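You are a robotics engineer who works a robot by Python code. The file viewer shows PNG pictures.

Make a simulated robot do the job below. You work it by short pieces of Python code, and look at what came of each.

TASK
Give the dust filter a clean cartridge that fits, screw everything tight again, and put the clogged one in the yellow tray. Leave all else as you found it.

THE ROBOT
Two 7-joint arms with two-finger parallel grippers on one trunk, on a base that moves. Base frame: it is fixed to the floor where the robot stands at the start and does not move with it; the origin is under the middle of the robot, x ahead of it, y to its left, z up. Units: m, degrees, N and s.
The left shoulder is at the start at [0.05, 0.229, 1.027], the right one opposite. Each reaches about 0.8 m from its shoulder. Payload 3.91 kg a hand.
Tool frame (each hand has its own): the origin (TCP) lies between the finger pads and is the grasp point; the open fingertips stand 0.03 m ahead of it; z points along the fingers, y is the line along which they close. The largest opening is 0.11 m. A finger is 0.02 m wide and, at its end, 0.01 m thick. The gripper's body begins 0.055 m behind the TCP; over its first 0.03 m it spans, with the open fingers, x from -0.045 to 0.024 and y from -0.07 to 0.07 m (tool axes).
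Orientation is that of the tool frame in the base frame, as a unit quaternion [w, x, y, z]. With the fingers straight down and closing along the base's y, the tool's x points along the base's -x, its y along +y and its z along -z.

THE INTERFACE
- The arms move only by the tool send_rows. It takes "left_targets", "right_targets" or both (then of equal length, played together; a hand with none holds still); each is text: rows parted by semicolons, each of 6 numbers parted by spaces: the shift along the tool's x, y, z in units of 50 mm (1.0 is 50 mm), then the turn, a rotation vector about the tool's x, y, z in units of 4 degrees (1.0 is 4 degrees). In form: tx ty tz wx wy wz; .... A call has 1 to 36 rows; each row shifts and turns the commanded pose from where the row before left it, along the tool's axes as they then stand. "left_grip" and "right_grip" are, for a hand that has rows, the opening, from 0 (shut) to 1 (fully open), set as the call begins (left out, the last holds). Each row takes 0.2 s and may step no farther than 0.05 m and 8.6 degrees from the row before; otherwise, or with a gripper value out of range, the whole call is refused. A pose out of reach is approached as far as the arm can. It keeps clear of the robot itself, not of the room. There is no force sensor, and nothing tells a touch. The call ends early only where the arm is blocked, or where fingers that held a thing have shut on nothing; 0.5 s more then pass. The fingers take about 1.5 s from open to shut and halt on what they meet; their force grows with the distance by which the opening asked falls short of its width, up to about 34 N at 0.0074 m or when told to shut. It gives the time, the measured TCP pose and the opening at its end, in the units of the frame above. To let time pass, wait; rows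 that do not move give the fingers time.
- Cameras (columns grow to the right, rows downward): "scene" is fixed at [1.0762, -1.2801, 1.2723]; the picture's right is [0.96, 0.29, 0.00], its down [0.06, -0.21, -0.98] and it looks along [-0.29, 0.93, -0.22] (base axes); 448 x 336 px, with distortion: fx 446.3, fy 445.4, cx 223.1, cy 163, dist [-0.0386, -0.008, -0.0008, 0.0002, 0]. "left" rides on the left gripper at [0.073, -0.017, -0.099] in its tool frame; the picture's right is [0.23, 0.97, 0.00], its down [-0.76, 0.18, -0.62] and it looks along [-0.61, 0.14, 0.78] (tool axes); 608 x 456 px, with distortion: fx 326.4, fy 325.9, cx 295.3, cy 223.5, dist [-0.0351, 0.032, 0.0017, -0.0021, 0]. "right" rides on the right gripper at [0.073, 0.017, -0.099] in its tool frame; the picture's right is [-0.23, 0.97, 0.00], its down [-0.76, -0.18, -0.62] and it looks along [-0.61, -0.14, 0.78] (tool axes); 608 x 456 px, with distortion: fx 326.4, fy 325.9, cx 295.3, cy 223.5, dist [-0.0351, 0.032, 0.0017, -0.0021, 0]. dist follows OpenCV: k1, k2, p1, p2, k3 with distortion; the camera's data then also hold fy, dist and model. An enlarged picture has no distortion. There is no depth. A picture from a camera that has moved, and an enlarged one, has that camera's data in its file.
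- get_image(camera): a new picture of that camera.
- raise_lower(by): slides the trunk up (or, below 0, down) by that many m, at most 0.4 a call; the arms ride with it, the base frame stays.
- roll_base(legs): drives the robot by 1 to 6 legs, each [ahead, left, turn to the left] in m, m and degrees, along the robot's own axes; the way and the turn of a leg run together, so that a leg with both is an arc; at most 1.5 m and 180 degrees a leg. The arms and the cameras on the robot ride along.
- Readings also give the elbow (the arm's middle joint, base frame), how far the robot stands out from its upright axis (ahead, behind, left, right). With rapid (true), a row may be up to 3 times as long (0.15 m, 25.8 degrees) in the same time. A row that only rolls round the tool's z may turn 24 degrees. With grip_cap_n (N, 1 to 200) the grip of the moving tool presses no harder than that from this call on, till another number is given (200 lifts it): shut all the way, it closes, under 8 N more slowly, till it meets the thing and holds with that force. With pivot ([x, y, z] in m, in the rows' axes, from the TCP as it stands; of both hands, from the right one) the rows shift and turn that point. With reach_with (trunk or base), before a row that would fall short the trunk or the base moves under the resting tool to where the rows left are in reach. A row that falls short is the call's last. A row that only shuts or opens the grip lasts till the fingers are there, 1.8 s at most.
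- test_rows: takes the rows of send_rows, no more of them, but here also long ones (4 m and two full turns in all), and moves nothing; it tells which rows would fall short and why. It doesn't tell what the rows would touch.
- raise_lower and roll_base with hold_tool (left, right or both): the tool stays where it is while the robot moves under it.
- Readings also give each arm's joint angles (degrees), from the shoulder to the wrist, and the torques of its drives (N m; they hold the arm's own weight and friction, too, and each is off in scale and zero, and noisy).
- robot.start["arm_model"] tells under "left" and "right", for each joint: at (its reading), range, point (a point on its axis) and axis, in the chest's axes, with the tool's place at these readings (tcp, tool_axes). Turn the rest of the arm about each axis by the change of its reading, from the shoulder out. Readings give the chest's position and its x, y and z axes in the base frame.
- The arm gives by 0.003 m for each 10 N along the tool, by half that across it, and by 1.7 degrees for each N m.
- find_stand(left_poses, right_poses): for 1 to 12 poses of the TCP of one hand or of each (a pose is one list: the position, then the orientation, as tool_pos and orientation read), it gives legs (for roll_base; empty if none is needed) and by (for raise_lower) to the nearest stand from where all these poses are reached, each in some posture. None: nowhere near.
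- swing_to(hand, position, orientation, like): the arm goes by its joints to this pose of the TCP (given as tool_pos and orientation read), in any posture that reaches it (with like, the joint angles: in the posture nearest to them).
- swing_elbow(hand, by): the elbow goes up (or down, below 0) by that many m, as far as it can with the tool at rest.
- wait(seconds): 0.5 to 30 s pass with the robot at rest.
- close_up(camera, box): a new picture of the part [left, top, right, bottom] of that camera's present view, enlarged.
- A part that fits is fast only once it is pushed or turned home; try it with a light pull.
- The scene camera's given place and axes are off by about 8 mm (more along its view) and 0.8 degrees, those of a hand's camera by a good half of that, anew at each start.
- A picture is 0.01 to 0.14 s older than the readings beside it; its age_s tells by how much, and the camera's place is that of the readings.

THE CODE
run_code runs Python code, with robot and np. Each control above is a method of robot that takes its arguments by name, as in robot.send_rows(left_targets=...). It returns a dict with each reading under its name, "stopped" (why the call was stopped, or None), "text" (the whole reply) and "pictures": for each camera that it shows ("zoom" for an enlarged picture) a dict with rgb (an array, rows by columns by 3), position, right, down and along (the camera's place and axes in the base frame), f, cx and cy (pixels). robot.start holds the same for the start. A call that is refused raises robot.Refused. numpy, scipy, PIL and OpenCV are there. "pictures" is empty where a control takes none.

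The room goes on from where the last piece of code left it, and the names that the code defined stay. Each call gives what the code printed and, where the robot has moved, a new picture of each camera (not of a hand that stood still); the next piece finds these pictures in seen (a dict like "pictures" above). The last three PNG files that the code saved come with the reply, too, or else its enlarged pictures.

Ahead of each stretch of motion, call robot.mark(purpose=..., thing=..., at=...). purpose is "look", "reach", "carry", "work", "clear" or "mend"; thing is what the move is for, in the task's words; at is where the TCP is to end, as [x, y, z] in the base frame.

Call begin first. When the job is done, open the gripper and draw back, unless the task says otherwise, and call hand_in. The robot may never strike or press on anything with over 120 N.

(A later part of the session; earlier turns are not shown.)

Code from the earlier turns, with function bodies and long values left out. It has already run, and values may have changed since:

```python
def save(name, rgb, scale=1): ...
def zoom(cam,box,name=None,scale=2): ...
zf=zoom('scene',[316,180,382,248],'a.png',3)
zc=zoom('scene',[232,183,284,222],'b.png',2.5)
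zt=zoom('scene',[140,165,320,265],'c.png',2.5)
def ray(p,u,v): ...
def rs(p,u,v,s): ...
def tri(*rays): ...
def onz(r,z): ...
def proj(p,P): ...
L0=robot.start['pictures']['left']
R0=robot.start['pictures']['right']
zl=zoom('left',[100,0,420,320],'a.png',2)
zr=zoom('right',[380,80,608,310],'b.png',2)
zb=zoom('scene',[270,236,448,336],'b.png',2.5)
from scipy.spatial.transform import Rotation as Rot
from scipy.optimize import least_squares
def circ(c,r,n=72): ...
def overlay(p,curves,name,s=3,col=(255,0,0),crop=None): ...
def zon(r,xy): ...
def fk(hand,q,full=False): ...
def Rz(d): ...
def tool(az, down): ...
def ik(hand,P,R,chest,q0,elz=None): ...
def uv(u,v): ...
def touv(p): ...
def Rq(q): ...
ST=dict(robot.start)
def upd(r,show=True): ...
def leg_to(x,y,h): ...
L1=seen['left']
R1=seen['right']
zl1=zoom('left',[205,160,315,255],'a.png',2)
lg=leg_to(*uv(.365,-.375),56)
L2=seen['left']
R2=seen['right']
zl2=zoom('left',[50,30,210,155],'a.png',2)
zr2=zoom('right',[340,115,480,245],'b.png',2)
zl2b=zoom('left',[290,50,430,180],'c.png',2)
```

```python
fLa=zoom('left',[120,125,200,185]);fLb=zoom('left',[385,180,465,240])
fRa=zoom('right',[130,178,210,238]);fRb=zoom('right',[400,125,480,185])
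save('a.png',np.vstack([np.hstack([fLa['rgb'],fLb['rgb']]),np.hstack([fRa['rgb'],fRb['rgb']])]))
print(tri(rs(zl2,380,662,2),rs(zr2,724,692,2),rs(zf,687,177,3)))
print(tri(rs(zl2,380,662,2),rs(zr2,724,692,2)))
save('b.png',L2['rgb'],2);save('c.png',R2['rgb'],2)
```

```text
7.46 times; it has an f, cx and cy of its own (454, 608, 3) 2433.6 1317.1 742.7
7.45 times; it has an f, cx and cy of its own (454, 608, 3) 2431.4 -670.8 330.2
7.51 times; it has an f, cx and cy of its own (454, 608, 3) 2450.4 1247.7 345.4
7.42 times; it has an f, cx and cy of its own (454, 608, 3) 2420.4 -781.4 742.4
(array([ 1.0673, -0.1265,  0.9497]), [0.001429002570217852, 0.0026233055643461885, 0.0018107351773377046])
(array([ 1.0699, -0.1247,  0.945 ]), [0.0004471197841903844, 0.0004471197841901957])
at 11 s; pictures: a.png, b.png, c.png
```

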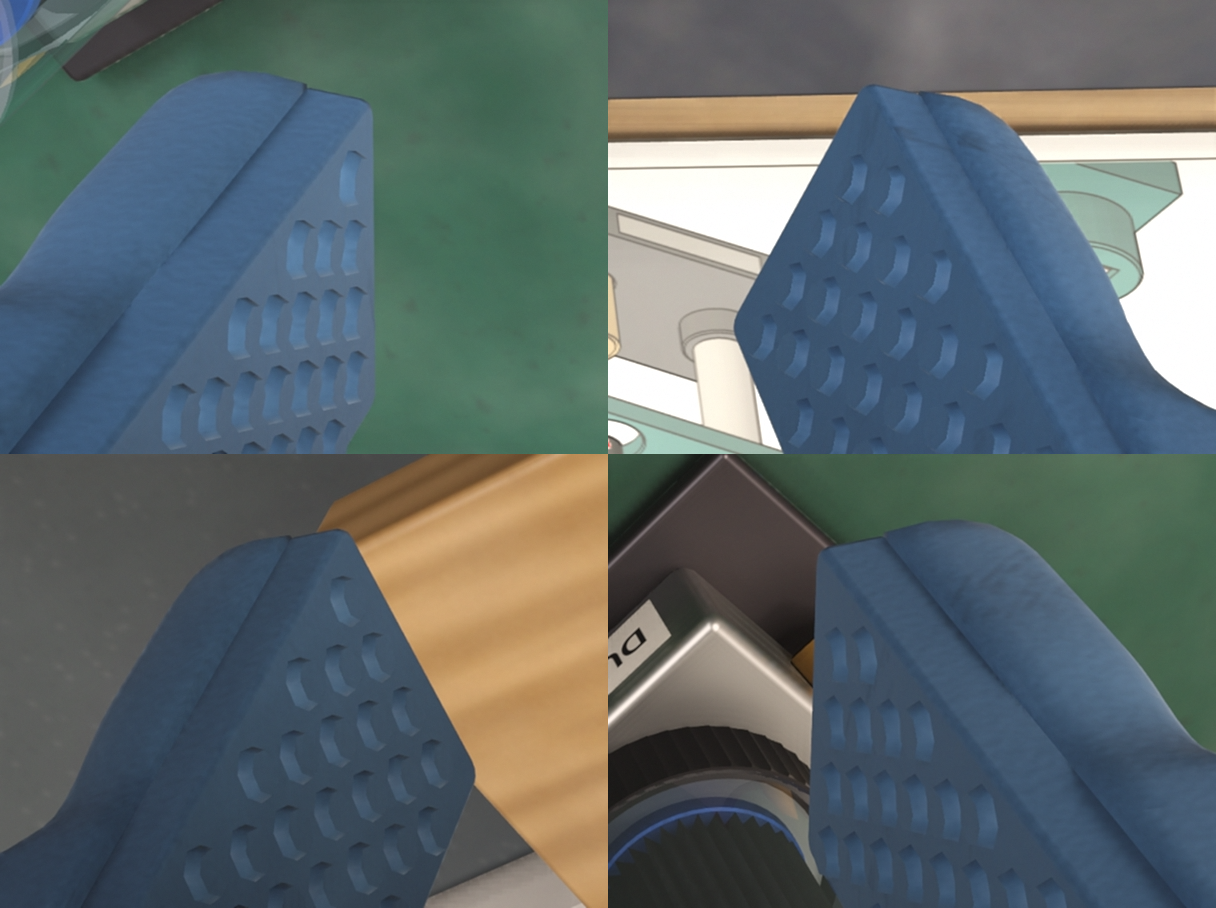

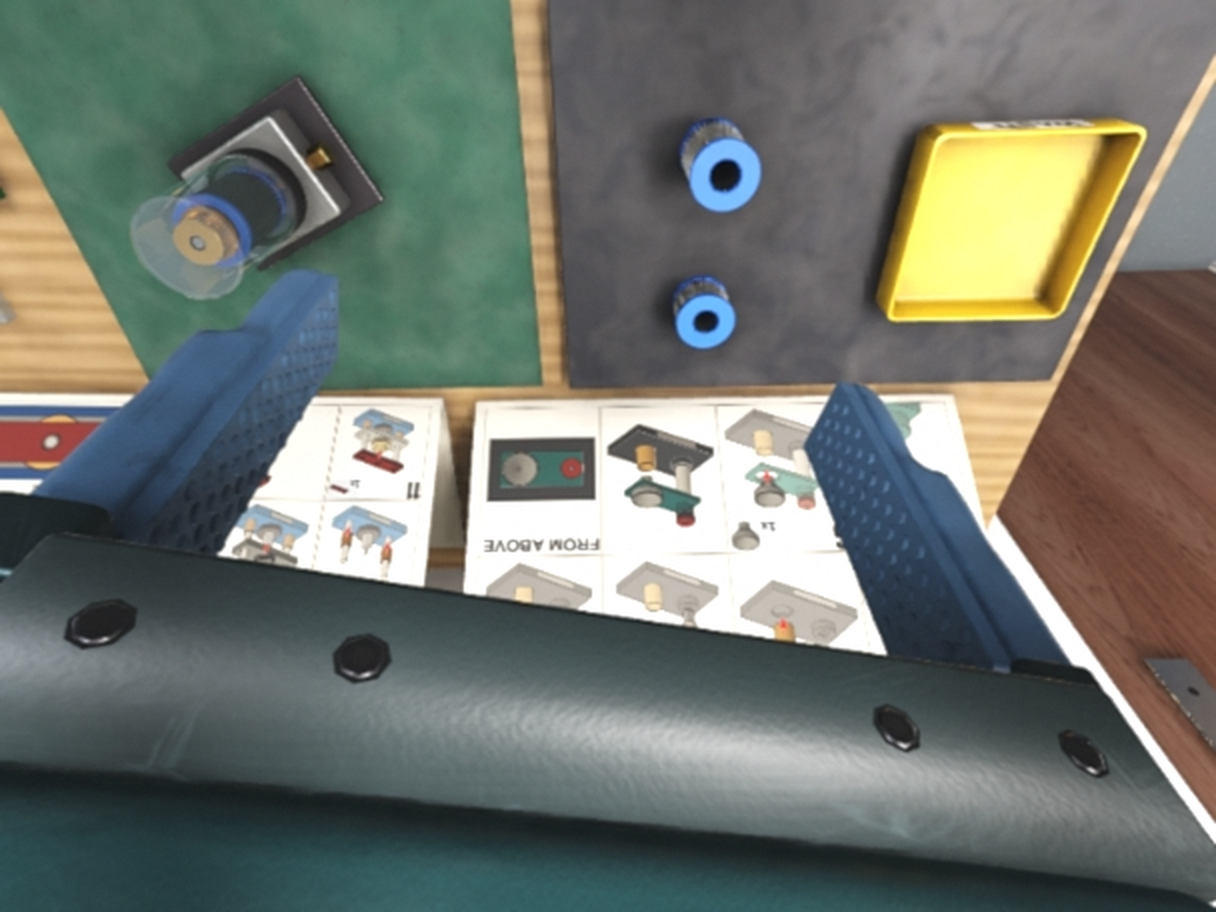

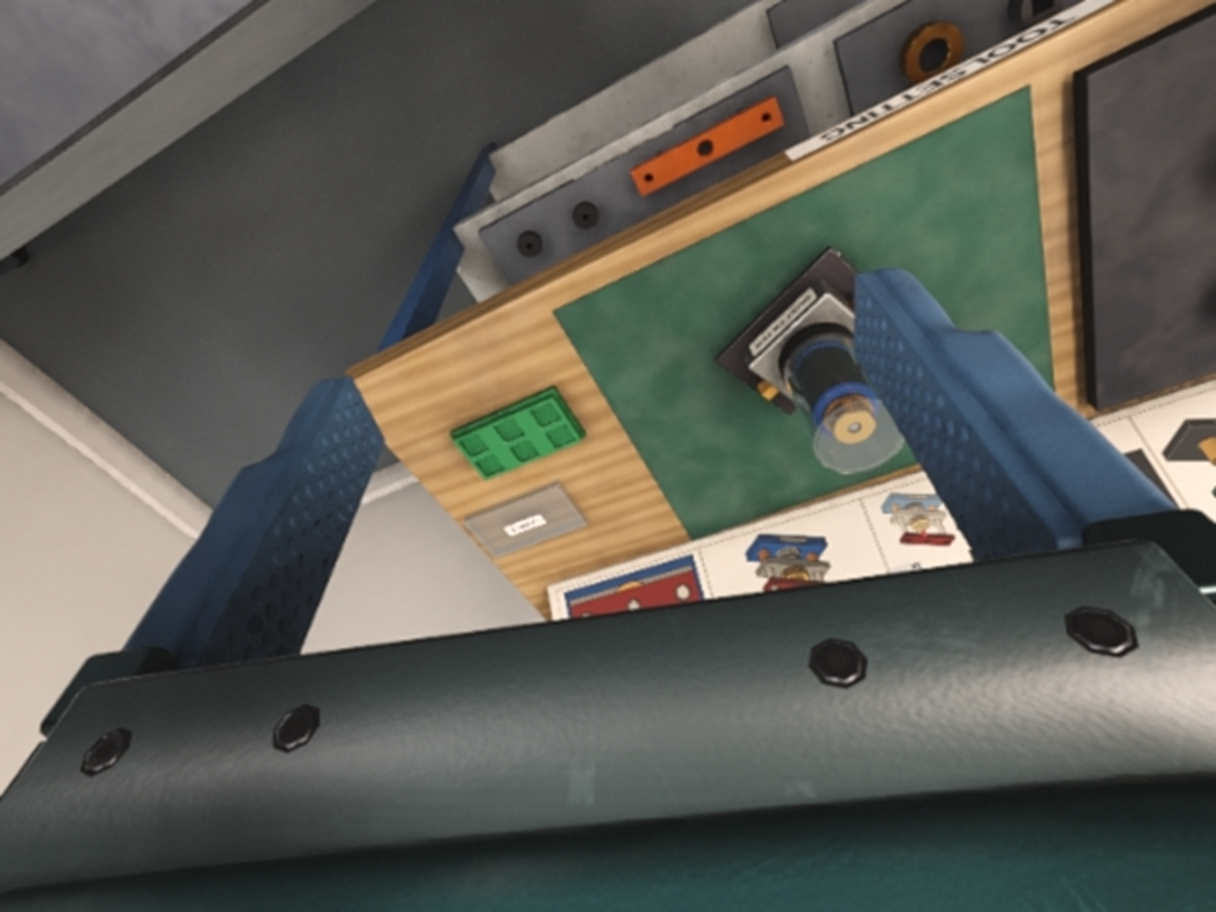

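```python
def camR(p):
    M=np.stack([p['right'],p['down'],p['along']],1);u,_,vt=np.linalg.svd(M);return u@vt
def pose(h): return np.array(ST[h+'_tool_pos'],float),Rq(ST[h+'_orientation'])
MT={}
for h,ps in (('left',[(L0,robot.start),(L2,ST)]),('right',[(R0,robot.start),(R2,ST)])):
    ts=[];Rs=[]
    for p,s in ps:
        R=Rq(s[h+'_orientation']);ts.append(R.T@(p['position']-np.array(s[h+'_tool_pos'])));Rs.append(R.T@camR(p))
    MT[h]=(np.mean(ts,0),Rot.from_matrix(Rs).mean().as_matrix());print(h,ts,MT[h][1].T)
OBS=[];FOBS=[]
def ob(cam,view,p,s,px=1.0,**pts):
    for n,(u,v) in pts.items():
        o,d=rs(p,u,v,s);R=camR(p)
        OBS.append((cam,view,o,R,R.T@d,n,max(px/p['f'],.0006)))
def fob(cam,p,u,v,Pt,sig=.003):
    o,d=ray(p,u,v);FOBS.append((cam,camR(p).T@d,np.array(Pt),sig))
w=.0551
fob('left',fLa,373,99,[.01,-w,.03]);fob('left',fLa,375,402,[-.01,-w,.03]);fob('left',fLb,866-608,82,[.01,w,.03]);fob('left',fLb,732-608,326,[-.01,w,.03])
fob('right',fRa,348,527-454,[.01,-w,.03]);fob('right',fRa,478,775-454,[-.01,-w,.03]);fob('right',fRb,818-608,548-454,[.01,w,.03]);fob('right',fRb,808-608,845-454,[-.01,w,.03])
ob('left','L2',zl2,2,rod=(380,662),plFL=(741,62),plFR=(274,376),plBL=(1048,505),plBR=(606,763),bFL=(638,211),bFR=(326,412),bBL=(890,551))
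ob('right','R2',zr2,2,rod=(724,692),plFL=(643,68),plFR=(241,459),plBR=(499,645),bFL=(631,229),bFR=(357,482))
ob('scene','S',zf,3,rod=(687,177),plFL=(315,861),plFR=(1018,913),plBL=(304,687),bFL=(440,709),bFR=(897,743),bBL=(426,582))
ob('left','L2',zl2b,2,tall=(624,268),short=(553,776))
ob('left','L1',zl1,2,tall=(383,408),short=(781,753))
ob('scene','S',zc,2.5,tall=(359,187),short=(768,175))
ob('left','L2',L2,2,gBL=(542,386),mBR=(571,389),mBL=(1052,380))
ob('right','R2',R2,2,gFL=(1030,85),gFR=(554,311),gBR=(691,540),mFR=(1085,73),mBR=(1098,409))
ob('scene','S',zt,2.5,gFL=(800,539),mFR=(760,491),mBR=(1047,337),gBL=(1092,368),mFL=(93,321))
ob('scene','S',zb,2.5,gFR=(817,392),gBR=(1005,155))
ob('left','L0',zl,2,mFL=(357,181),mBL=(984,563))
ob('right','R0',zr,2,mFL=(903,266))
ob('left','L1',L1,1,px=1.5,mFL=(394,13),mBL=(457,181),mBR=(259,272),gBL=(251,273),mFR=(169,163))
ob('right','R1',R1,1,px=1.5,gFL=(407,231))
CAL={c:np.zeros(6) for c in('left','right','scene')};PT={}
def bundle(verbose=True):
    names=sorted({o[5] for o in OBS});views=sorted({o[1] for o in OBS if o[0]!='scene'});cams=['left','right','scene']
    X0=[PT[n] if n in PT else tri(*[(o[2],o[3]@o[4]) for o in OBS if o[5]==n])[0] for n in names]
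    x0=np.concatenate([np.concatenate([CAL[c] for c in cams]),np.zeros(6*len(views)),np.ravel(X0)])
    def res(x,det=False):
        C={c:x[6*i:6*i+6] for i,c in enumerate(cams)};Vw={v:x[18+6*i:24+6*i] for i,v in enumerate(views)}
        X=dict(zip(names,x[18+6*len(views):].reshape(-1,3)));r=[];D=[]
        cache={}
        for cam,view,o,R,d,n,sg in OBS:
            c=C[cam]+(Vw[view] if view in Vw else 0)
            if view not in cache: cache[view]=Rot.from_rotvec(c[3:]).as_matrix()
            q=cache[view].T@(R.T@(X[n]-o)-c[:3]);e=(q[:2]/q[2]-d[:2]/d[2]);r+=list(e/sg);D.append((view,n,(e*q[2]*1000).round(1)))
        for cam,d,Pt,sg in FOBS:
            c=C[cam];t,R=MT[cam]
            q=Rot.from_rotvec(c[3:]).as_matrix().T@(R.T@(Pt-t)-c[:3]);e=(q[:2]/q[2]-d[:2]/d[2]);r+=list(e/sg);D.append((cam,'f',(e*q[2]*1000).round(1)))
        for c in cams:
            k=1 if c=='scene' else .55
            r+=list(C[c][:3]/(.006*k))+list(C[c][3:]/np.radians(.6*k))
        for v in views: r+=list(Vw[v][:3]/.0005)+list(Vw[v][3:]/np.radians(.1))
        for g in (['plFL','plFR','plBL','plBR'],['bFL','bFR','bBL'],['gFL','gFR','gBL','gBR'],['mFL','mFR','mBL','mBR']):
            zz=np.array([X[n][2] for n in g]);r+=list((zz-zz.mean())/.0004)
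        return (C,X,D) if det else np.array(r)
    s=least_squares(res,x0,loss='soft_l1',x_scale=.001)
    C,X,D=res(s.x,True);CAL.update(C);PT.update(X)
    for c in cams: print(c,(C[c][:3]*1000).round(1),np.degrees(C[c][3:]).round(2))
    for n in names: print(n,X[n])
    if verbose: print([d for d in D if np.abs(d[2]).max()>.6 or d[1]=='f'])
def cal(cam,p):
    c=CAL[cam];R=camR(p);q=dict(p);q['position']=np.array(p['position'])+R@c[:3]
    R2_=R@Rot.from_rotvec(c[3:]).as_matrix();q['right'],q['down'],q['along']=R2_.T
    return q
bundle()
```

```text
left [array([ 0.0733, -0.0186, -0.0967]), array([ 0.0756, -0.0179, -0.0986])] [[ 0.2271  0.9739  0.0004]
 [-0.7619  0.178  -0.6227]
 [-0.6066  0.1411  0.7824]]
right [array([ 0.072 ,  0.0161, -0.0979]), array([ 0.0731,  0.0155, -0.0977])] [[-0.2263  0.9741 -0.0006]
 [-0.7613 -0.1773 -0.6237]
 [-0.6076 -0.1407  0.7817]]
left [ 1.4 -0.9  2.4] [ 0.47 -0.28 -0.06]
right [-1.2 -3.6  1.2] [-0.18  0.06 -0.2 ]
scene [2.4 2.3 3.7] [-0.26  0.05 -0.02]
bBL [ 1.0274 -0.0986  0.854 ]
bFL [ 1.0343 -0.1642  0.854 ]
bFR [ 1.11   -0.1574  0.8538]
gBL [0.9653 0.0996 0.8204]
gBR [ 1.2904 -0.0167  0.8203]
gFL [ 0.8675 -0.1711  0.8203]
gFR [ 1.1915 -0.2874  0.8203]
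mBL [0.5555 0.2397 0.8342]
mBR [0.9404 0.1036 0.8342]
mFL [ 0.4624 -0.0204  0.8343]
mFR [ 0.8465 -0.1594  0.8342]
plBL [ 1.0054 -0.0907  0.8281]
plBR [ 1.1228 -0.0785  0.8281]
plFL [ 1.0142 -0.1768  0.8281]
plFR [ 1.1315 -0.1656  0.828 ]
rod [ 1.069  -0.1277  0.944 ]
short [0.8158 0.0637 0.8713]
tall [ 0.7787 -0.0397  0.8959]
[('S', 'bFL', array([ 0.9, -0. ])), ('L2', 'gBL', array([ 0.8, -0.6])), ('L2', 'mBL', array([-0.2, -1. ])), ('R2', 'gFR', array([-1.2,  1.2])), ('R2', 'gBR', array([0. , 0.7])), ('R2', 'mFR', array([0.8, 0.5])), ('S', 'mFR', array([-0.4,  0.9])), ('S', 'mFL', array([-0.1,  0.9])), ('L1', 'mFL', array([0.5, 1. ])), ('L1', 'mBL', array([ 0.8, -1.2])), ('L1', 'gBL', array([ 0.9, -0.4])), ('L1', 'mFR', array([-19.7,  12.5])), ('left', 'f', array([ 0. , -0.2])), ('left', 'f', array([0.1, 0.4])), ('left', 'f', array([ 0.1, -0.3])), ('left', 'f', array([-0.2,  0.3])), ('right', 'f', array([-0. , -0.2])), ('right', 'f', array([0.5, 0.3])), ('right', 'f', array([-0.2, -0.5])), ('right', 'f', array([-0.1,  0.4]))]
at 11 s; pictures: none, as the robot has not moved
```

```python
OBS[:]=[o for o in OBS if not(o[1]=='L1' and o[5]=='mFR')]
CMD={h:pose(h) for h in('left','right')}
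def rows_from(h,poses):
    P,R=CMD[h];out=[]
    for Pn,Rn in poses:
        t=np.round(R.T@(np.array(Pn)-P)/.05,5);w=np.round(np.degrees(Rot.from_matrix(R.T@Rn).as_rotvec())/4,5)
        t[np.abs(t)<2e-5]=0;w[np.abs(w)<1e-4]=0
        out.append(' '.join('%.5f'%x for x in [*t,*w]));P=P+R@t*.05;R=R@Rot.from_rotvec(np.radians(w*4)).as_matrix()
    return '; '.join(out),(P,R)
def brief(r,hs=('left','right')):
    for h in hs:
        P,R=pose(h);e=np.degrees(Rot.from_matrix(R@CMD[h][1].T).as_rotvec())
        print(h[0],'t',r['clock'],P,'err mm',((P-CMD[h][0])*1000).round(1),'deg',e.round(2),'w',r[h+'_width'],'q',r[h+'_joint angles'],'tau',r[h+'_joint torques'],'el',r[h+'_elbow'])
def go(left=None,right=None,lg=None,rg=None,test=False,show=True,**kw):
    a={};new={}
    if left is not None and right is not None:
        n=max(len(left),len(right));left=left+[left[-1]]*(n-len(left));right=right+[right[-1]]*(n-len(right))
    for h,ps,g in(('left',left,lg),('right',right,rg)):
        if ps is not None:
            a[h+'_targets'],new[h]=rows_from(h,ps)
            if g is not None and not test: a[h+'_grip']=float(np.clip(g/.11,0,1))
    if test:
        print(robot.test_rows(**a)['text']);return
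    r=upd(robot.send_rows(**a,**kw),False)
    CMD.update(new)
    if r.get('stopped'): print(r['text'])
    if show: brief(r,list(new))
    return r
def ease(n,k=1.):
    s=np.arange(1,n+1)/n;return (1-k)*s+k*(.5-.5*np.cos(np.pi*s))
def line(A,B,n,k=.6):
    rv=Rot.from_matrix(B[1]@A[1].T).as_rotvec()
    return [(A[0]+(np.array(B[0])-A[0])*s,Rot.from_rotvec(rv*s).as_matrix()@A[1]) for s in ease(n,k)]
def azof(R): return np.degrees(np.arctan2(R[1,0],R[0,0]))
F=np.array([1.0688,-.1278]);AZ=5.7;ZT=.8205
ax=np.array([np.cos(np.radians(AZ)),np.sin(np.radians(AZ)),0])
Rh=tool(AZ,30);Ph=np.array([*F,.858])-.042*ax
Lpre=(Ph-.06*Rh[:,2]+[0,0,.01],Rh)
n=30
P0=CMD['left'][0]
lp=[(P0+(Lpre[0]-P0)*s,tool(235.7+(365.7-235.7)*s2,90-60*s**2)) for s,s2 in zip(ease(n,.6),1-(1-ease(n,.3))**1.5)]
P0=CMD['right'][0];Rpre=np.array([*F,1.03])
rp=[(P0+(Rpre-P0)*np.array([s,s,s**1.6]),tool(235.7-250*s2,90)) for s,s2 in zip(ease(n,.6),ease(n,0))]
for h,ps in(('left',lp),('right',rp)):
    rr=np.array([[float(x) for x in r.split()] for r in rows_from(h,ps)[0].split(';')]);print(h,np.linalg.norm(rr[:,:3],axis=1).max()*50,np.linalg.norm(rr[:,3:],axis=1).max()*4)
go(lp,rp,test=True)
ch=[*ST['chest position'],55.7];q=np.array(ST['left_joint angles'])
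for P,R in lp[2::3]:
    q,e,el=ik('left',P,R,ch,q);print(q,e,el,P-.19*R[:,2])
```

```text
left 15.1267886463056 6.164379580006409
right 13.278306377320867 8.33336
every row is in reach
[110.  24. -78.  86. -72. 111. -98.] 0.0 [ 0.571 -0.065  1.267] [ 0.848  -0.1016  1.3793]
[108.  23. -81.  86. -72. 107. -81.] 0.0 [ 0.576 -0.063  1.26 ] [ 0.8591 -0.1014  1.3538]
[106.  23. -83.  87. -73. 102. -63.] 0.0 [ 0.581 -0.061  1.247] [ 0.8702 -0.0977  1.3207]
[102.  23. -85.  88. -74.  94. -46.] 0.0 [ 0.582 -0.056  1.226] [ 0.8755 -0.0912  1.2811]
[ 97.  25. -86.  91. -77.  83. -29.] 0.0 [ 0.574 -0.05   1.2  ] [ 0.8703 -0.0868  1.2356]
[ 90.  28. -87.  96. -84.  70. -13.] 0.0 [ 0.559 -0.045  1.169] [ 0.8558 -0.0906  1.1847]
[ 83.  31. -88. 102. -98.  56.   3.] 0.0 [ 0.543 -0.044  1.132] [ 0.8379 -0.1045  1.13  ]
[  73.   32.  -86.  106. -119.   46.   20.] 0.0 [ 0.532 -0.052  1.085] [ 0.8235 -0.1244  1.0755]
[  61.   31.  -81.  106. -141.   41.   32.] 0.0 [ 0.524 -0.07   1.034] [ 0.8152 -0.1429  1.0276]
[  52.   30.  -77.  105. -154.   37.   37.] 0.0 [ 0.518 -0.089  0.998] [ 0.8116 -0.1535  0.993 ]
at 11 s; pictures: scene
```

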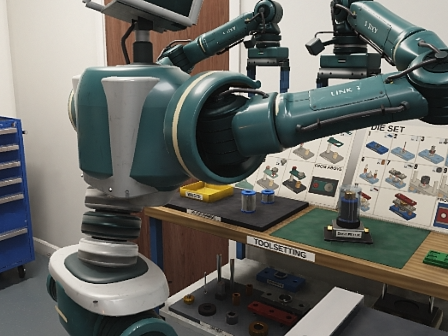

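```python
SPH=[([0,0,-.19],.045),([0,0,-.135],.042),([0,.04,-.08],.04),([0,-.04,-.08],.04),([-.025,0,-.08],.035),([.082,0,-.117],.03),([.05,0,-.13],.02),([0,.055,0],.025),([0,-.055,0],.025),([0,.055,-.04],.025),([0,-.055,-.04],.025)]
def gap(A,B): return min(np.linalg.norm(A[0]+A[1]@np.array(a)-B[0]-B[1]@np.array(b))-ra-rb for a,ra in SPH for b,rb in SPH)
g=min(gap(a,b) for a,b in zip(lp,rp));print(g)
if g>.015:
    robot.mark(purpose='reach',thing='dust filter: its block (left hand) and its bowl (right hand)',at=[*F,.955])
    r=go(lp,rp,lg=.095,rg=.085)
```

```text
0.025004091778782635
l t 17.4 [ 0.9736 -0.1379  0.8974] err mm [-1.7 -0.8 -0.6] deg [0.02 0.04 0.  ] w 0.0948 q [58.3, 30.9, -84.7, 105.4, -157.4, 34.9, 45.5] tau [12.74, -0.37, 5.8, 2.82, -0.02, -0.38, -0.1] el [0.5208, -0.0756, 1.0227]
r t 17.4 [ 1.0699 -0.1283  1.0314] err mm [ 1.1 -0.5  1.4] deg [ 0.    0.   -0.18] w 0.0849 q [113.3, 17.7, -119.8, 71.5, -61.4, 77.6, 115.0] tau [16.23, 1.05, 5.5, -3.98, 0.04, 0.03, -0.01] el [1.105, -0.4221, 1.2745]
at 17 s; pictures: scene, right, left
```

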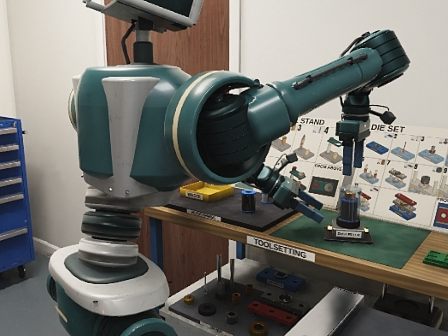

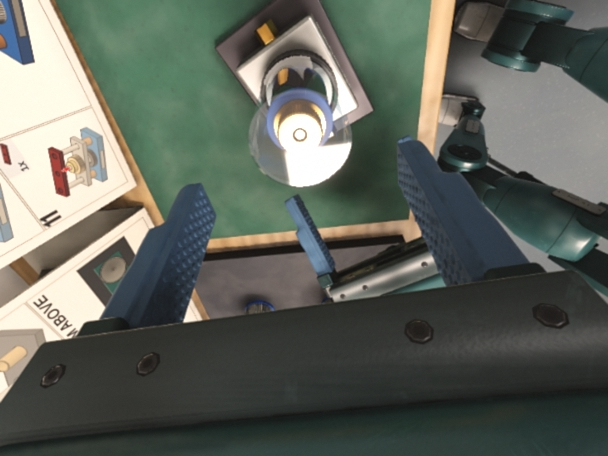

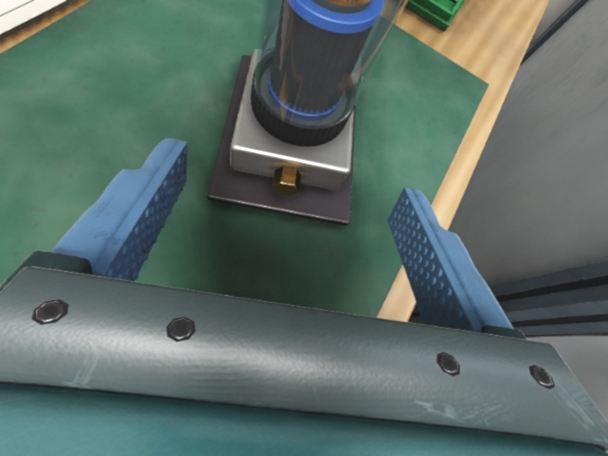

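```python
L3=seen['left'];R3=seen['right']
for h,p in(('left',L3),('right',R3)):
    P,R=pose(h);print(h,R.T@(p['position']-P))
    c=np.array(ST['chest position']);A=np.array(ST['chest axes']).T;print(' fk',c+A@fk(h,ST[h+'_joint angles'])[0],P)
zl3=zoom('left',[180,30,400,230],'a.png',2)
zr3=zoom('right',[200,0,400,195],'b.png',2)
zs3=zoom('scene',[280,150,400,250],'c.png',3)
print(zl3['position'],L3['position'],ST['chest position'])
```

```text
left [ 0.0747 -0.0161 -0.0975]
 fk [ 0.9739 -0.1373  0.8979] [ 0.9736 -0.1379  0.8974]
right [ 0.0746  0.0173 -0.0965]
 fk [ 1.0701 -0.1276  1.0302] [ 1.0699 -0.1283  1.0314]
2.24 times; it has an f, cx and cy of its own (454, 608, 3) 730.3 314.8 439.7
2.29 times; it has an f, cx and cy of its own (454, 608, 3) 746.9 291.8 519.7
3.29 times; it has an f, cx and cy of its own (333, 448, 3) 1470.2 -163.6 42.9
[ 0.9252 -0.1266  1.0109] [ 0.9252 -0.1266  1.0109] [0.6668, -0.5211, 1.1652]
at 17 s; pictures: a.png, b.png, c.png
```

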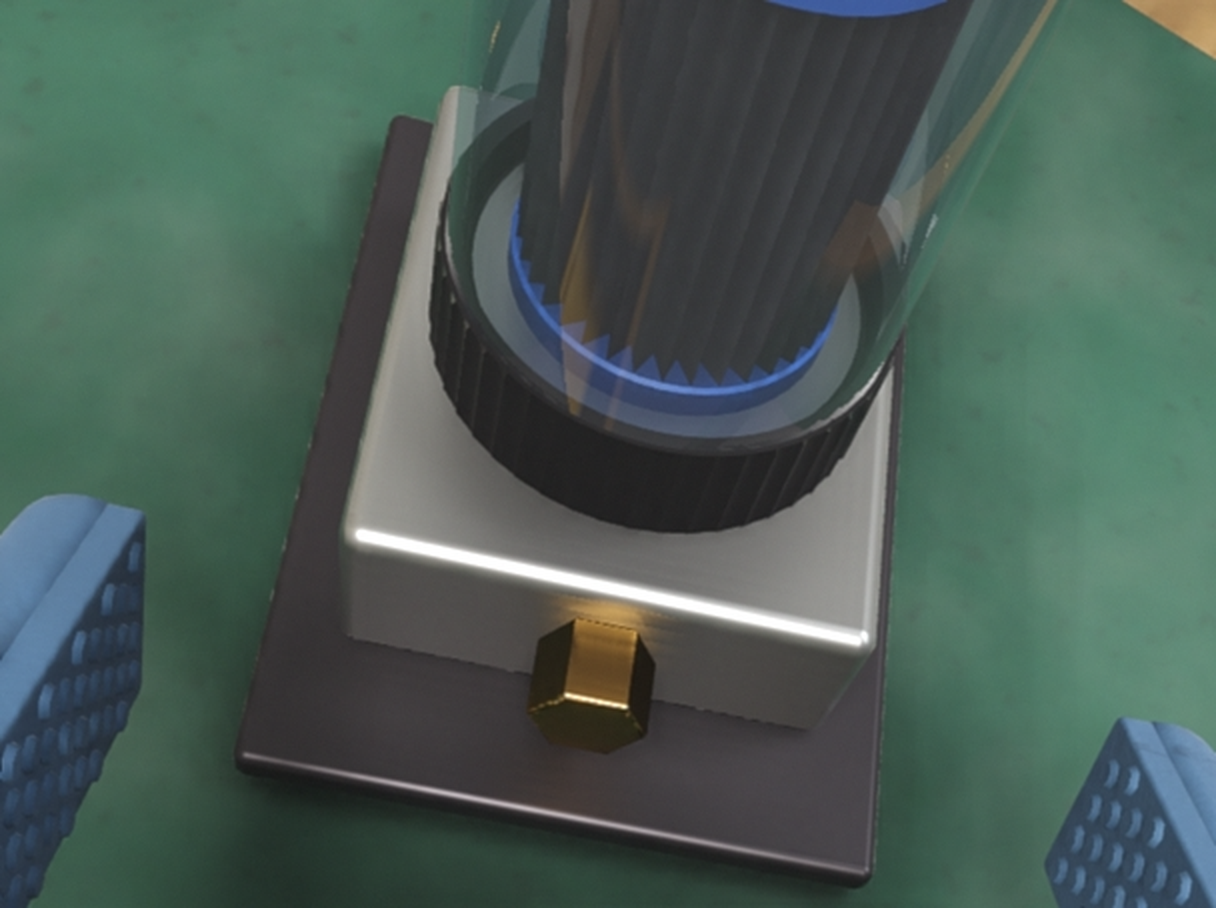

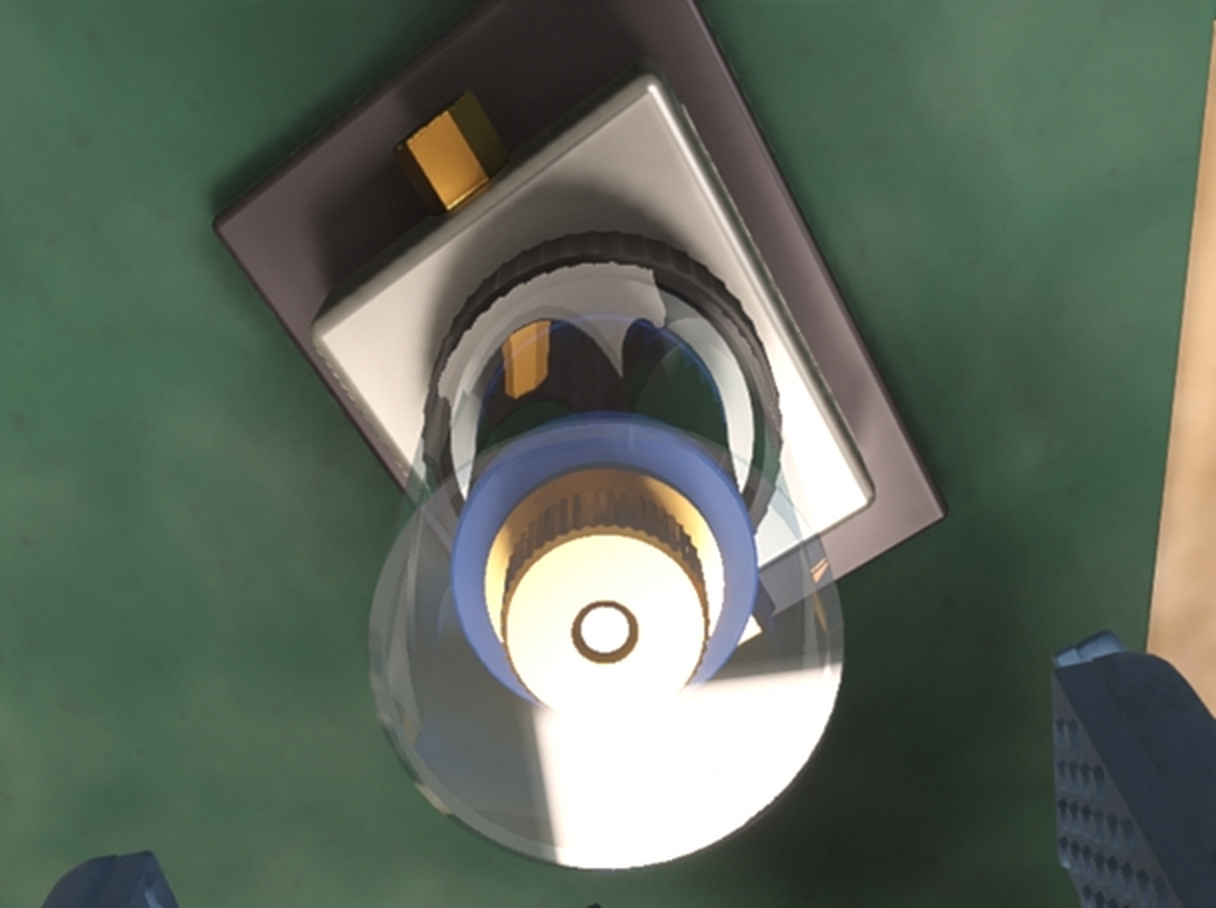

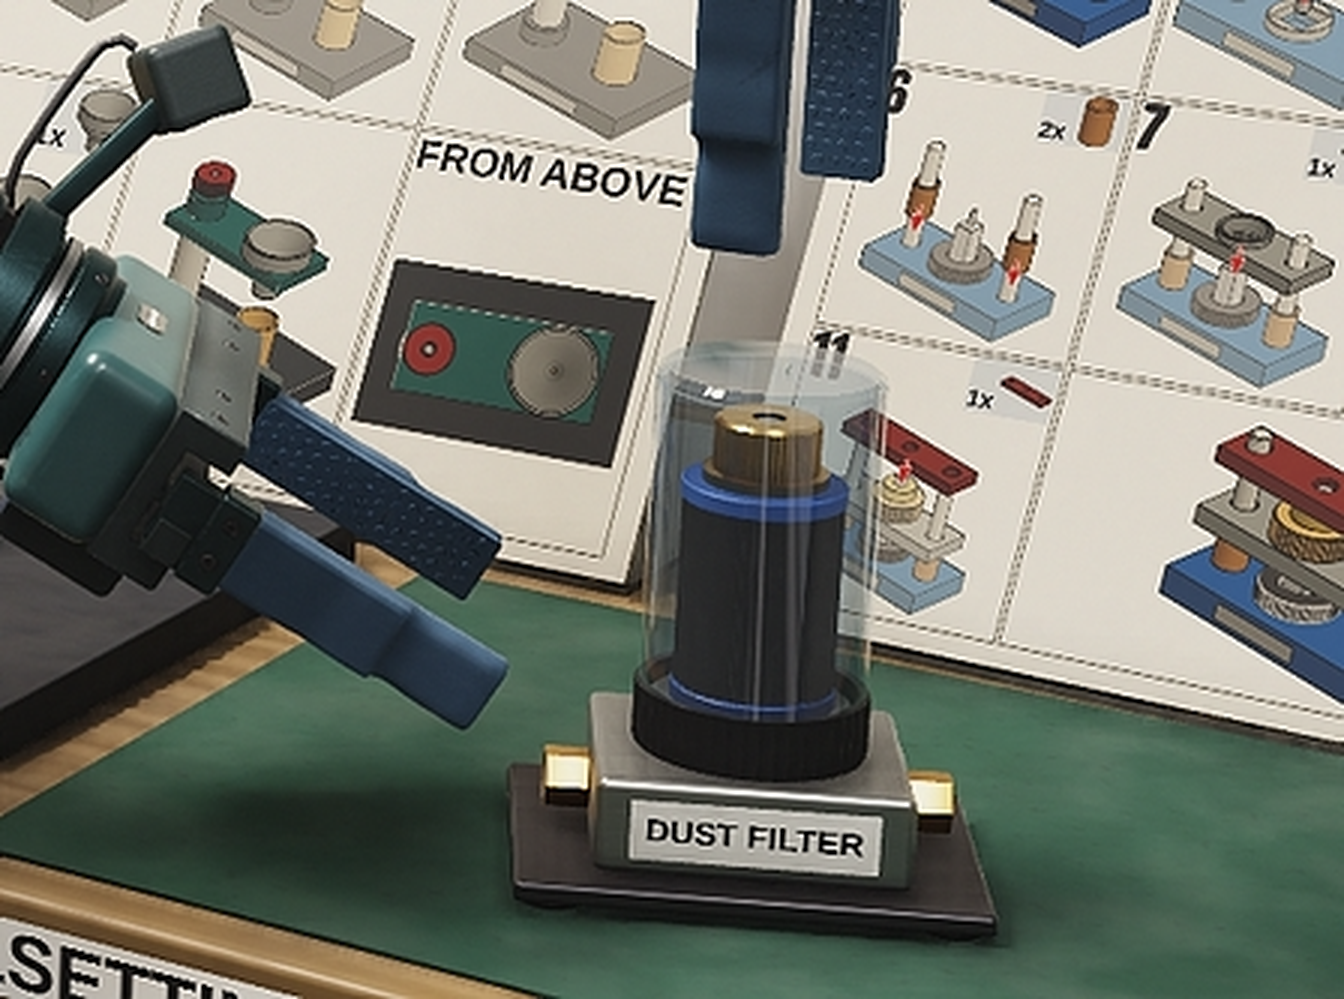

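```python
ANCH={}
def best(h):
    P,R=pose(h);c=np.array([.6665,-.521,1.1653]);A=np.array(ST['chest axes']).T
    return (P+c+A@fk(h,ST[h+'_joint angles'])[0])/2,R
MT['left']=(np.array([.0735,-.017,-.0985]),MT['left'][1]);MT['right']=(np.array([.0735,.017,-.0985]),MT['right'][1])
def fixp(h,p):
    P,R=best(h);q=dict(p);q['position']=P+R@MT[h][0];q['right'],q['down'],q['along']=(R@MT[h][1]).T;return q
zl3=fixp('left',zl3);zr3=fixp('right',zr3);L3=fixp('left',L3);R3=fixp('right',R3)
ob('left','L3',zl3,2,plBL=(241,755),plFL=(868,871),plBR=(396,118),bBL=(354,534),bFL=(866,641),bBR=(452,90))
ob('right','R3',zr3,2,rod=(605,631),plBR=(217,225),plFL=(944,514),bFR=(653,84),bBR=(316,331),bFL=(871,497))
ob('left','L3',L3,1,gFR=(489,85))
ob('right','R3',R3,1,gFL=(409,219))
P,R=best('right');w=ST['right_width']/2
ANCH['a1']=P+R@[-.01,-w,.03];ANCH['a2']=P+R@[.01,-w,.03]
P,R=best('left');w=ST['left_width']/2
ANCH['a3']=P+R@[.01,-w,.03];ANCH['a4']=P+R@[-.01,-w,.03]
ob('scene','S',zs3,3,a1=(800,174),a2=(882,182),a3=(503,541),a4=(468,601))
PT.update(ANCH)
def bundle(verbose=True):
    names=sorted({o[5] for o in OBS});views=sorted({o[1] for o in OBS if o[0]!='scene'});cams=['left','right','scene']
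    X0=[PT[n] if n in PT else tri(*[(o[2],o[3]@o[4]) for o in OBS if o[5]==n])[0] for n in names]
    x0=np.concatenate([np.concatenate([CAL[c] for c in cams]),np.zeros(6*len(views)),np.ravel(X0)])
    def res(x,det=False):
        C={c:x[6*i:6*i+6] for i,c in enumerate(cams)};Vw={v:x[18+6*i:24+6*i] for i,v in enumerate(views)}
        X=dict(zip(names,x[18+6*len(views):].reshape(-1,3)));r=[];D=[]
        cache={}
        for cam,view,o,R,d,n,sg in OBS:
            c=C[cam]+(Vw[view] if view in Vw else 0)
            if view not in cache: cache[view]=Rot.from_rotvec(c[3:]).as_matrix()
            q=cache[view].T@(R.T@(X[n]-o)-c[:3]);e=(q[:2]/q[2]-d[:2]/d[2]);r+=list(e/sg);D.append((view,n,(e*q[2]*1000).round(1)))
        for cam,d,Pt,sg in FOBS:
            c=C[cam];t,R=MT[cam]
            q=Rot.from_rotvec(c[3:]).as_matrix().T@(R.T@(Pt-t)-c[:3]);e=(q[:2]/q[2]-d[:2]/d[2]);r+=list(e/sg);D.append((cam,'f',(e*q[2]*1000).round(1)))
        for c in cams:
            k=1 if c=='scene' else .55
            r+=list(C[c][:3]/(.006*k))+list(C[c][3:]/np.radians(.6*k))
        for v in views: r+=list(Vw[v][:3]/(.001 if v[1] in '012' else .0005))+list(Vw[v][3:]/np.radians(.1))
        for n,a in ANCH.items(): r+=list((X[n]-a)/.0007)
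        for g in (['plFL','plFR','plBL','plBR'],['bFL','bFR','bBL','bBR'],['gFL','gFR','gBL','gBR'],['mFL','mFR','mBL','mBR']):
            zz=np.array([X[n][2] for n in g]);r+=list((zz-zz.mean())/.0004)
        return (C,X,D,Vw) if det else np.array(r)
    s=least_squares(res,x0,loss='soft_l1',x_scale=.001)
    C,X,D,Vw=res(s.x,True);CAL.update(C);PT.update(X)
    for c in cams: print(c,(C[c][:3]*1000).round(1),np.degrees(C[c][3:]).round(2))
    for n in names: print(n,X[n])
    for v in Vw: print(v,(Vw[v][:3]*1000).round(1),np.degrees(Vw[v][3:]).round(2))
    if verbose: print([d for d in D if np.abs(d[2]).max()>.6 or d[1]=='f'])
bundle()
print('plate c',np.mean([PT[n] for n in['plFL','plFR','plBL','plBR']],0),'block c',np.mean([PT[n] for n in['bFL','bFR','bBL','bBR']],0))
d=PT['plFR']-PT['plFL']+PT['plBR']-PT['plBL'];print(np.degrees(np.arctan2(d[1],d[0])))
d=PT['plBL']-PT['plFL']+PT['plBR']-PT['plFR'];print(np.degrees(np.arctan2(d[1],d[0]))-90)
zfc=cal('scene',zf)
for n,a in [('bowl top',(692,113)),('nut top',(687,178)),('cart top',(682,265)),('ring top',(662,568)),('ring bot',(657,650))]:
    print(n,zon(rs(zfc,*a,3),PT['rod'][:2]))
BOX=[311,190,386,246];BOXU=[311,165,386,221]
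ref_lo=zoom('scene',BOX);ref_up=zoom('scene',BOXU)
ref_ring=zoom('scene',[329,208,367,236],'a.png',2);ref_nut=zoom('scene',[331,181,369,209],'b.png',2)
```

```text
left [ 0.1 -2.2  2. ] [ 0.41 -0.17 -0.11]
right [-2.3 -3.2  2.2] [-0.17  0.13 -0.37]
scene [3.  2.9 5.4] [-0.25 -0.01 -0.15]
a1 [ 1.0708 -0.0844  1.0005]
a2 [ 1.0908 -0.0894  1.0007]
a3 [ 0.9995 -0.0872  0.8916]
a4 [ 0.9902 -0.0883  0.874 ]
bBL [ 1.0266 -0.099   0.8544]
bBR [ 1.1025 -0.0911  0.8542]
bFL [ 1.0336 -0.1644  0.8543]
bFR [ 1.1089 -0.1572  0.8544]
gBL [0.9642 0.0986 0.8213]
gBR [ 1.289  -0.0164  0.8213]
gFL [ 0.8672 -0.1725  0.8213]
gFR [ 1.1905 -0.2879  0.8213]
mBL [0.5545 0.2384 0.8346]
mBR [0.9393 0.1029 0.8346]
mFL [ 0.4621 -0.0216  0.8346]
mFR [ 0.8466 -0.1608  0.8347]
plBL [ 1.0051 -0.0906  0.8286]
plBR [ 1.1218 -0.0786  0.8286]
plFL [ 1.0139 -0.177   0.8287]
plFR [ 1.1306 -0.1653  0.8286]
rod [ 1.0681 -0.1278  0.9444]
short [0.8152 0.0629 0.8713]
tall [ 0.7783 -0.0405  0.8956]
L0 [-0.2  0.5 -0.1] [-0.03 -0.01 -0.  ]
L1 [ 0.  -0.3 -0.1] [ 0.03 -0.    0.02]
L2 [0.3 0.1 0.3] [ 0.02  0.01 -0.04]
L3 [-0.1  0.5 -0.1] [-0.03 -0.01  0.  ]
R0 [ 0.2  0.  -0.1] [-0.    0.01  0.  ]
R1 [ 0.  0. -0.] [-0.  0.  0.]
R2 [ 1.   0.2 -0.5] [-0.02  0.05 -0.  ]
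R3 [ 0.  -0.2 -0.1] [ 0.02 -0.02 -0.03]
[('S', 'bFL', array([1. , 0.1])), ('L2', 'gBL', array([ 0.7, -0.7])), ('L2', 'mBL', array([-0.3, -0.8])), ('R2', 'gFL', array([-0.2, -0.8])), ('R2', 'gFR', array([-1.7,  0.2])), ('R2', 'gBR', array([-0.2,  1.2])), ('R2', 'mBR', array([-0.6,  0.8])), ('S', 'mFR', array([-0.1,  1. ])), ('S', 'mBR', array([-0.7, -0.5])), ('L1', 'mFL', array([0.7, 1.1])), ('L1', 'mBL', array([ 1. , -1.3])), ('S', 'a2', array([-0.9, -0.2])), ('left', 'f', array([ 0.1, -0.4])), ('left', 'f', array([0.1, 0.2])), ('left', 'f', array([-0. , -0.4])), ('left', 'f', array([-0.4,  0.2])), ('right', 'f', array([-0. , -0.3])), ('right', 'f', array([0.4, 0.2])), ('right', 'f', array([-0.3, -0.2])), ('right', 'f', array([-0.3,  0.7]))]
plate c [ 1.0678 -0.1279  0.8286] block c [ 1.0679 -0.1279  0.8543]
5.790861489809279
5.848600602864025
bowl top [ 1.0679 -0.1278  0.9562]
nut top [ 1.0678 -0.1278  0.9443]
cart top [ 1.068  -0.1278  0.9283]
ring top [ 1.0681 -0.1278  0.8717]
ring bot [ 1.0682 -0.1278  0.8562]
5.87 times; it has an f, cx and cy of its own (333, 448, 3) 2619.7 -515.9 -159.5
5.90 times; it has an f, cx and cy of its own (333, 448, 3) 2631.6 -519.0 -12.3
11.64 times; it has an f, cx and cy of its own (333, 448, 3) 5195.2 -1236.1 -525.7
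11.67 times; it has an f, cx and cy of its own (333, 448, 3) 5206.9 -1261.9 -210.0
at 17 s; pictures: a.png, b.png
```

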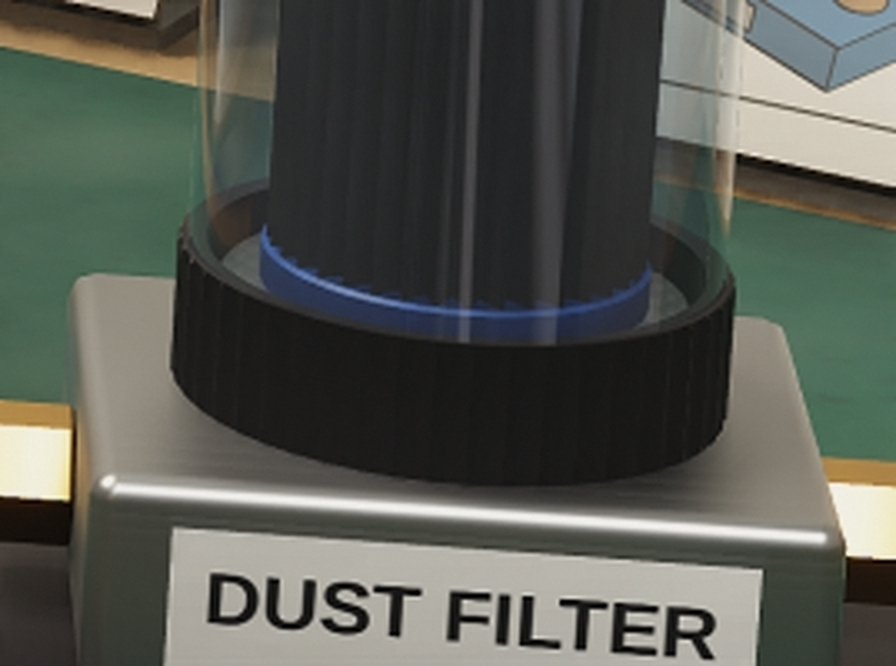

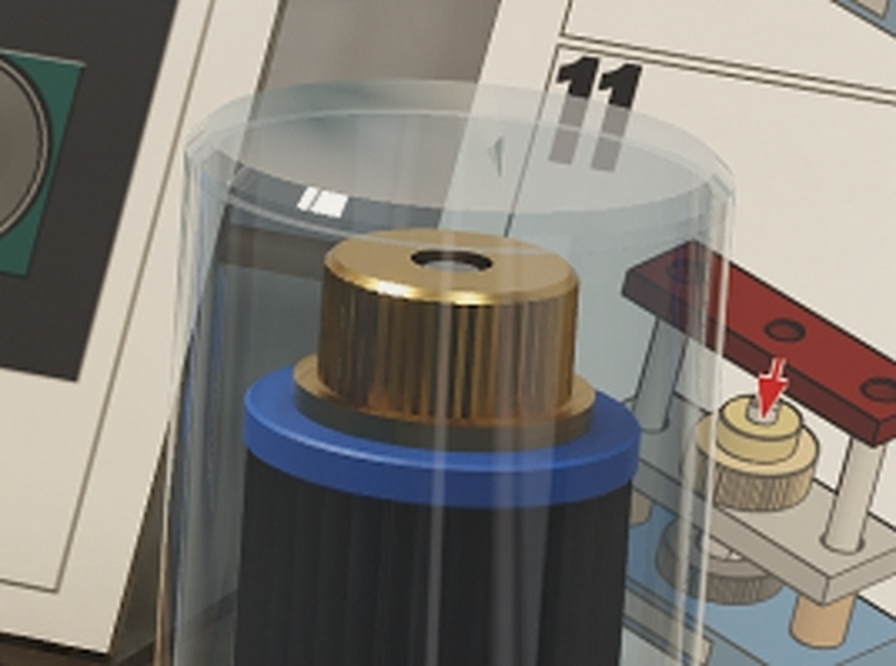

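```python
for h in CMD: CMD[h]=(best(h)[0],CMD[h][1])
F=np.array([1.068,-.1279]);AZ=5.8;ZT=.821
ax=np.array([np.cos(np.radians(AZ)),np.sin(np.radians(AZ)),0])
Rh=tool(AZ,30);Ph=np.array([*F,.8575])-.042*ax
ZB=.956
lp=line(CMD['left'],(Ph,Rh),8);rp=line(CMD['right'],([*F,ZB],tool(-58,90)),8,.6)
robot.mark(purpose='reach',thing='dust filter: its block (left hand) and its bowl (right hand)',at=[*F,ZB])
r=go(lp,rp)
if not r['stopped']:
    r=go([CMD['left']],[CMD['right']],lg=0,rg=0)
z=zoom('scene',[280,150,400,250],'c.png',2.5)
```

```text
l t 19.4 [ 1.0275 -0.1317  0.8561] err mm [ 1.3  0.4 -1.4] deg [ 0.01  0.2  -0.1 ] w 0.0948 q [57.6, 20.4, -86.7, 88.9, -158.4, 28.5, 44.7] tau [13.68, -2.05, 5.37, 2.44, 0.05, -0.45, -0.09] el [0.5742, -0.0942, 1.0048]
r t 19.4 [ 1.0701 -0.1278  0.9551] err mm [ 2.1  0.1 -0.9] deg [-0.16 -0.04  0.1 ] w 0.0849 q [109.0, 15.1, -127.7, 72.1, -60.3, 67.2, 158.3] tau [15.5, 0.67, 4.73, -4.2, 0.0, -0.03, -0.02] el [1.1029, -0.4072, 1.2533]
l t 20.6 [ 1.0275 -0.1317  0.8562] err mm [ 1.3  0.4 -1.3] deg [ 0.11  0.2  -0.04] w 0.0695 q [57.6, 20.4, -86.7, 88.9, -158.4, 28.6, 44.7] tau [13.76, -1.52, 5.93, 2.81, -0.07, -0.38, -0.02] el [0.5742, -0.0942, 1.0048]
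r t 20.6 [ 1.0675 -0.1264  0.9545] err mm [-0.5  1.5 -1.5] deg [-0.2   0.11  0.1 ] w 0.0571 q [109.0, 15.1, -127.6, 72.2, -60.3, 67.2, 158.3] tau [17.61, 1.53, 4.97, -5.51, -0.38, -0.05, 0.05] el [1.1034, -0.4038, 1.251]
3.29 times; it has an f, cx and cy of its own (333, 448, 3) 1470.2 -163.6 42.9
at 21 s; pictures: scene, right, left, c.png
```

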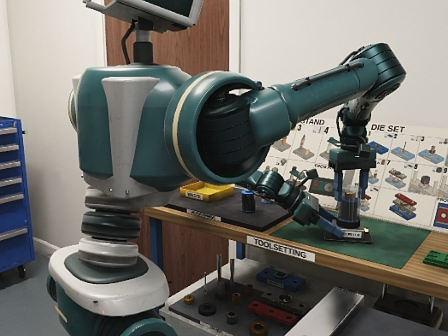

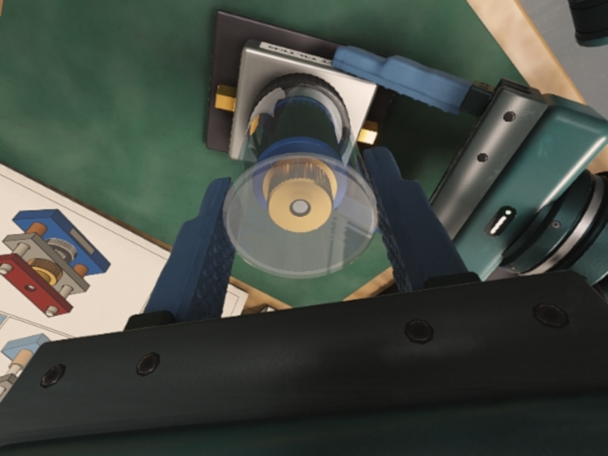

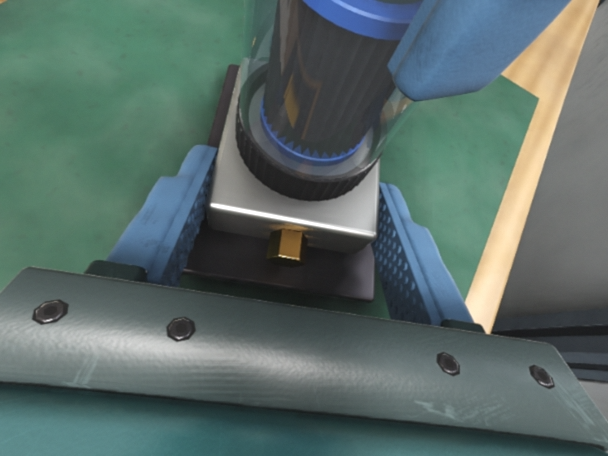

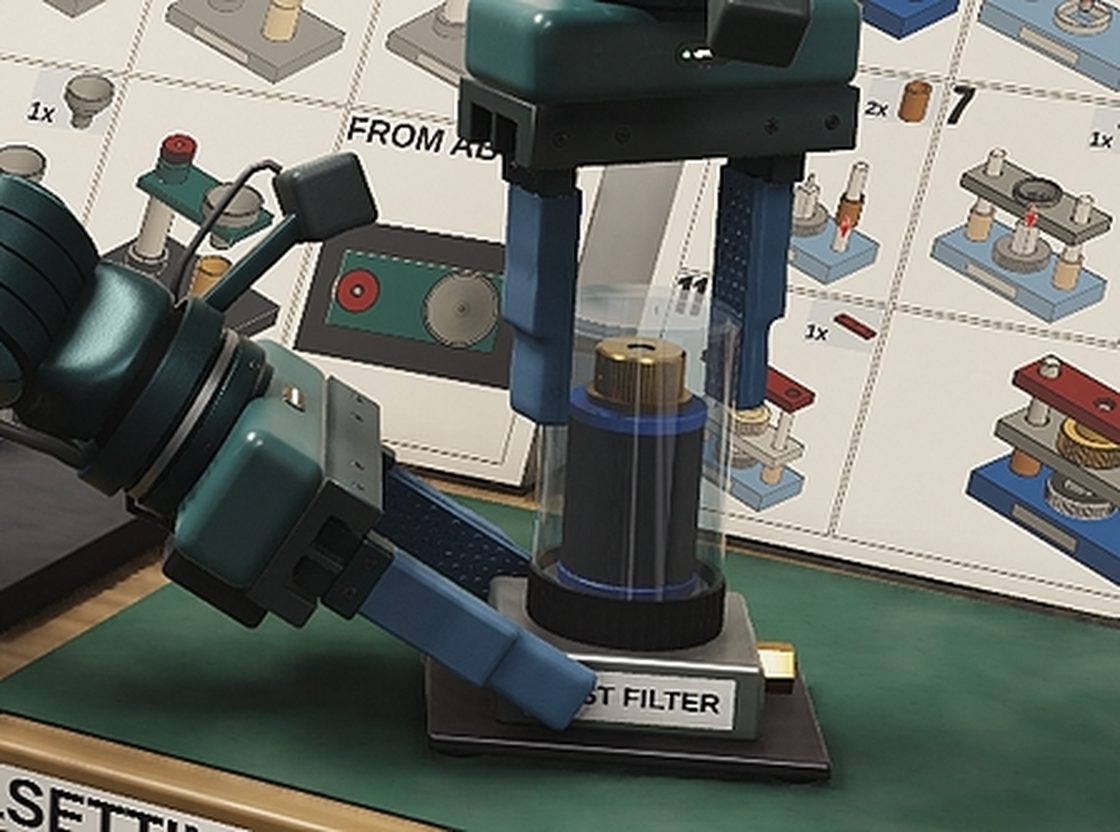

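```python
AZR=-58.
def twist(steps,pitch=0.,dxy=(0,0),dz=0.,**kw):
    global AZR
    P=CMD['right'][0].copy();ps=[];n=len(steps)
    for d in steps:
        AZR+=d;P=P+[dxy[0]/n,dxy[1]/n,pitch*d/360+dz/n];ps.append((P,Rz(d)@(ps[-1][1] if ps else CMD['right'][1])))
    try: return go(right=ps,**kw)
    except robot.Refused as e:
        AZR-=sum(steps);print('refused',e);raise
RING=[329,208,367,236];NUT=[331,181,369,209]
ring0=zoom('scene',RING);lring0=zoom('left',[215,90,395,225])
robot.mark(purpose='work',thing='bowl of the dust filter (unscrew)',at=[*F,ZB+.003])
r=twist([2],dxy=(-.001,0))
r=twist([4,8,8],pitch=.003)
r=twist([17,17,17,17])
ring1=zoom('scene',RING);lring1=zoom('left',[215,90,395,225])
save('a.png',np.hstack([ring0['rgb'],ring1['rgb']]),1.5);save('b.png',np.hstack([lring0['rgb'],lring1['rgb']]))
```

```text
11.64 times; it has an f, cx and cy of its own (333, 448, 3) 5195.2 -1236.1 -525.7
3.33 times; it has an f, cx and cy of its own (454, 608, 3) 1085.4 270.4 449.3
r t 21.1 [ 1.0675 -0.1264  0.9545] err mm [ 0.5  1.5 -1.5] deg [-0.16 -0.05 -0.62] w 0.0571 q [108.9, 15.1, -127.4, 72.2, -60.5, 67.4, 157.1] tau [17.64, 0.59, 6.04, -5.19, -0.39, -0.4, -0.3] el [1.1034, -0.4038, 1.251]
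r t 22.0 [ 1.0674 -0.1262  0.9547] err mm [ 0.4  1.7 -1.5] deg [-0.25 -0.04 -0.25] w 0.0571 q [107.6, 16.0, -124.8, 72.2, -63.1, 68.8, 137.7] tau [17.18, -0.15, 6.82, -4.45, 0.16, -0.34, -0.11] el [1.1065, -0.4071, 1.248]
r t 23.1 [ 1.0672 -0.1262  0.955 ] err mm [ 0.2  1.7 -1.2] deg [-0.08 -0.14  0.27] w 0.0571 q [104.2, 18.2, -118.2, 72.7, -69.4, 72.4, 71.3] tau [16.57, -0.14, 6.89, -2.85, 0.46, 0.05, -0.01] el [1.115, -0.4108, 1.23]
11.64 times; it has an f, cx and cy of its own (333, 448, 3) 5195.2 -1236.1 -525.7
3.33 times; it has an f, cx and cy of its own (454, 608, 3) 1085.4 270.4 449.3
at 23 s; pictures: scene, right, a.png, b.png
```

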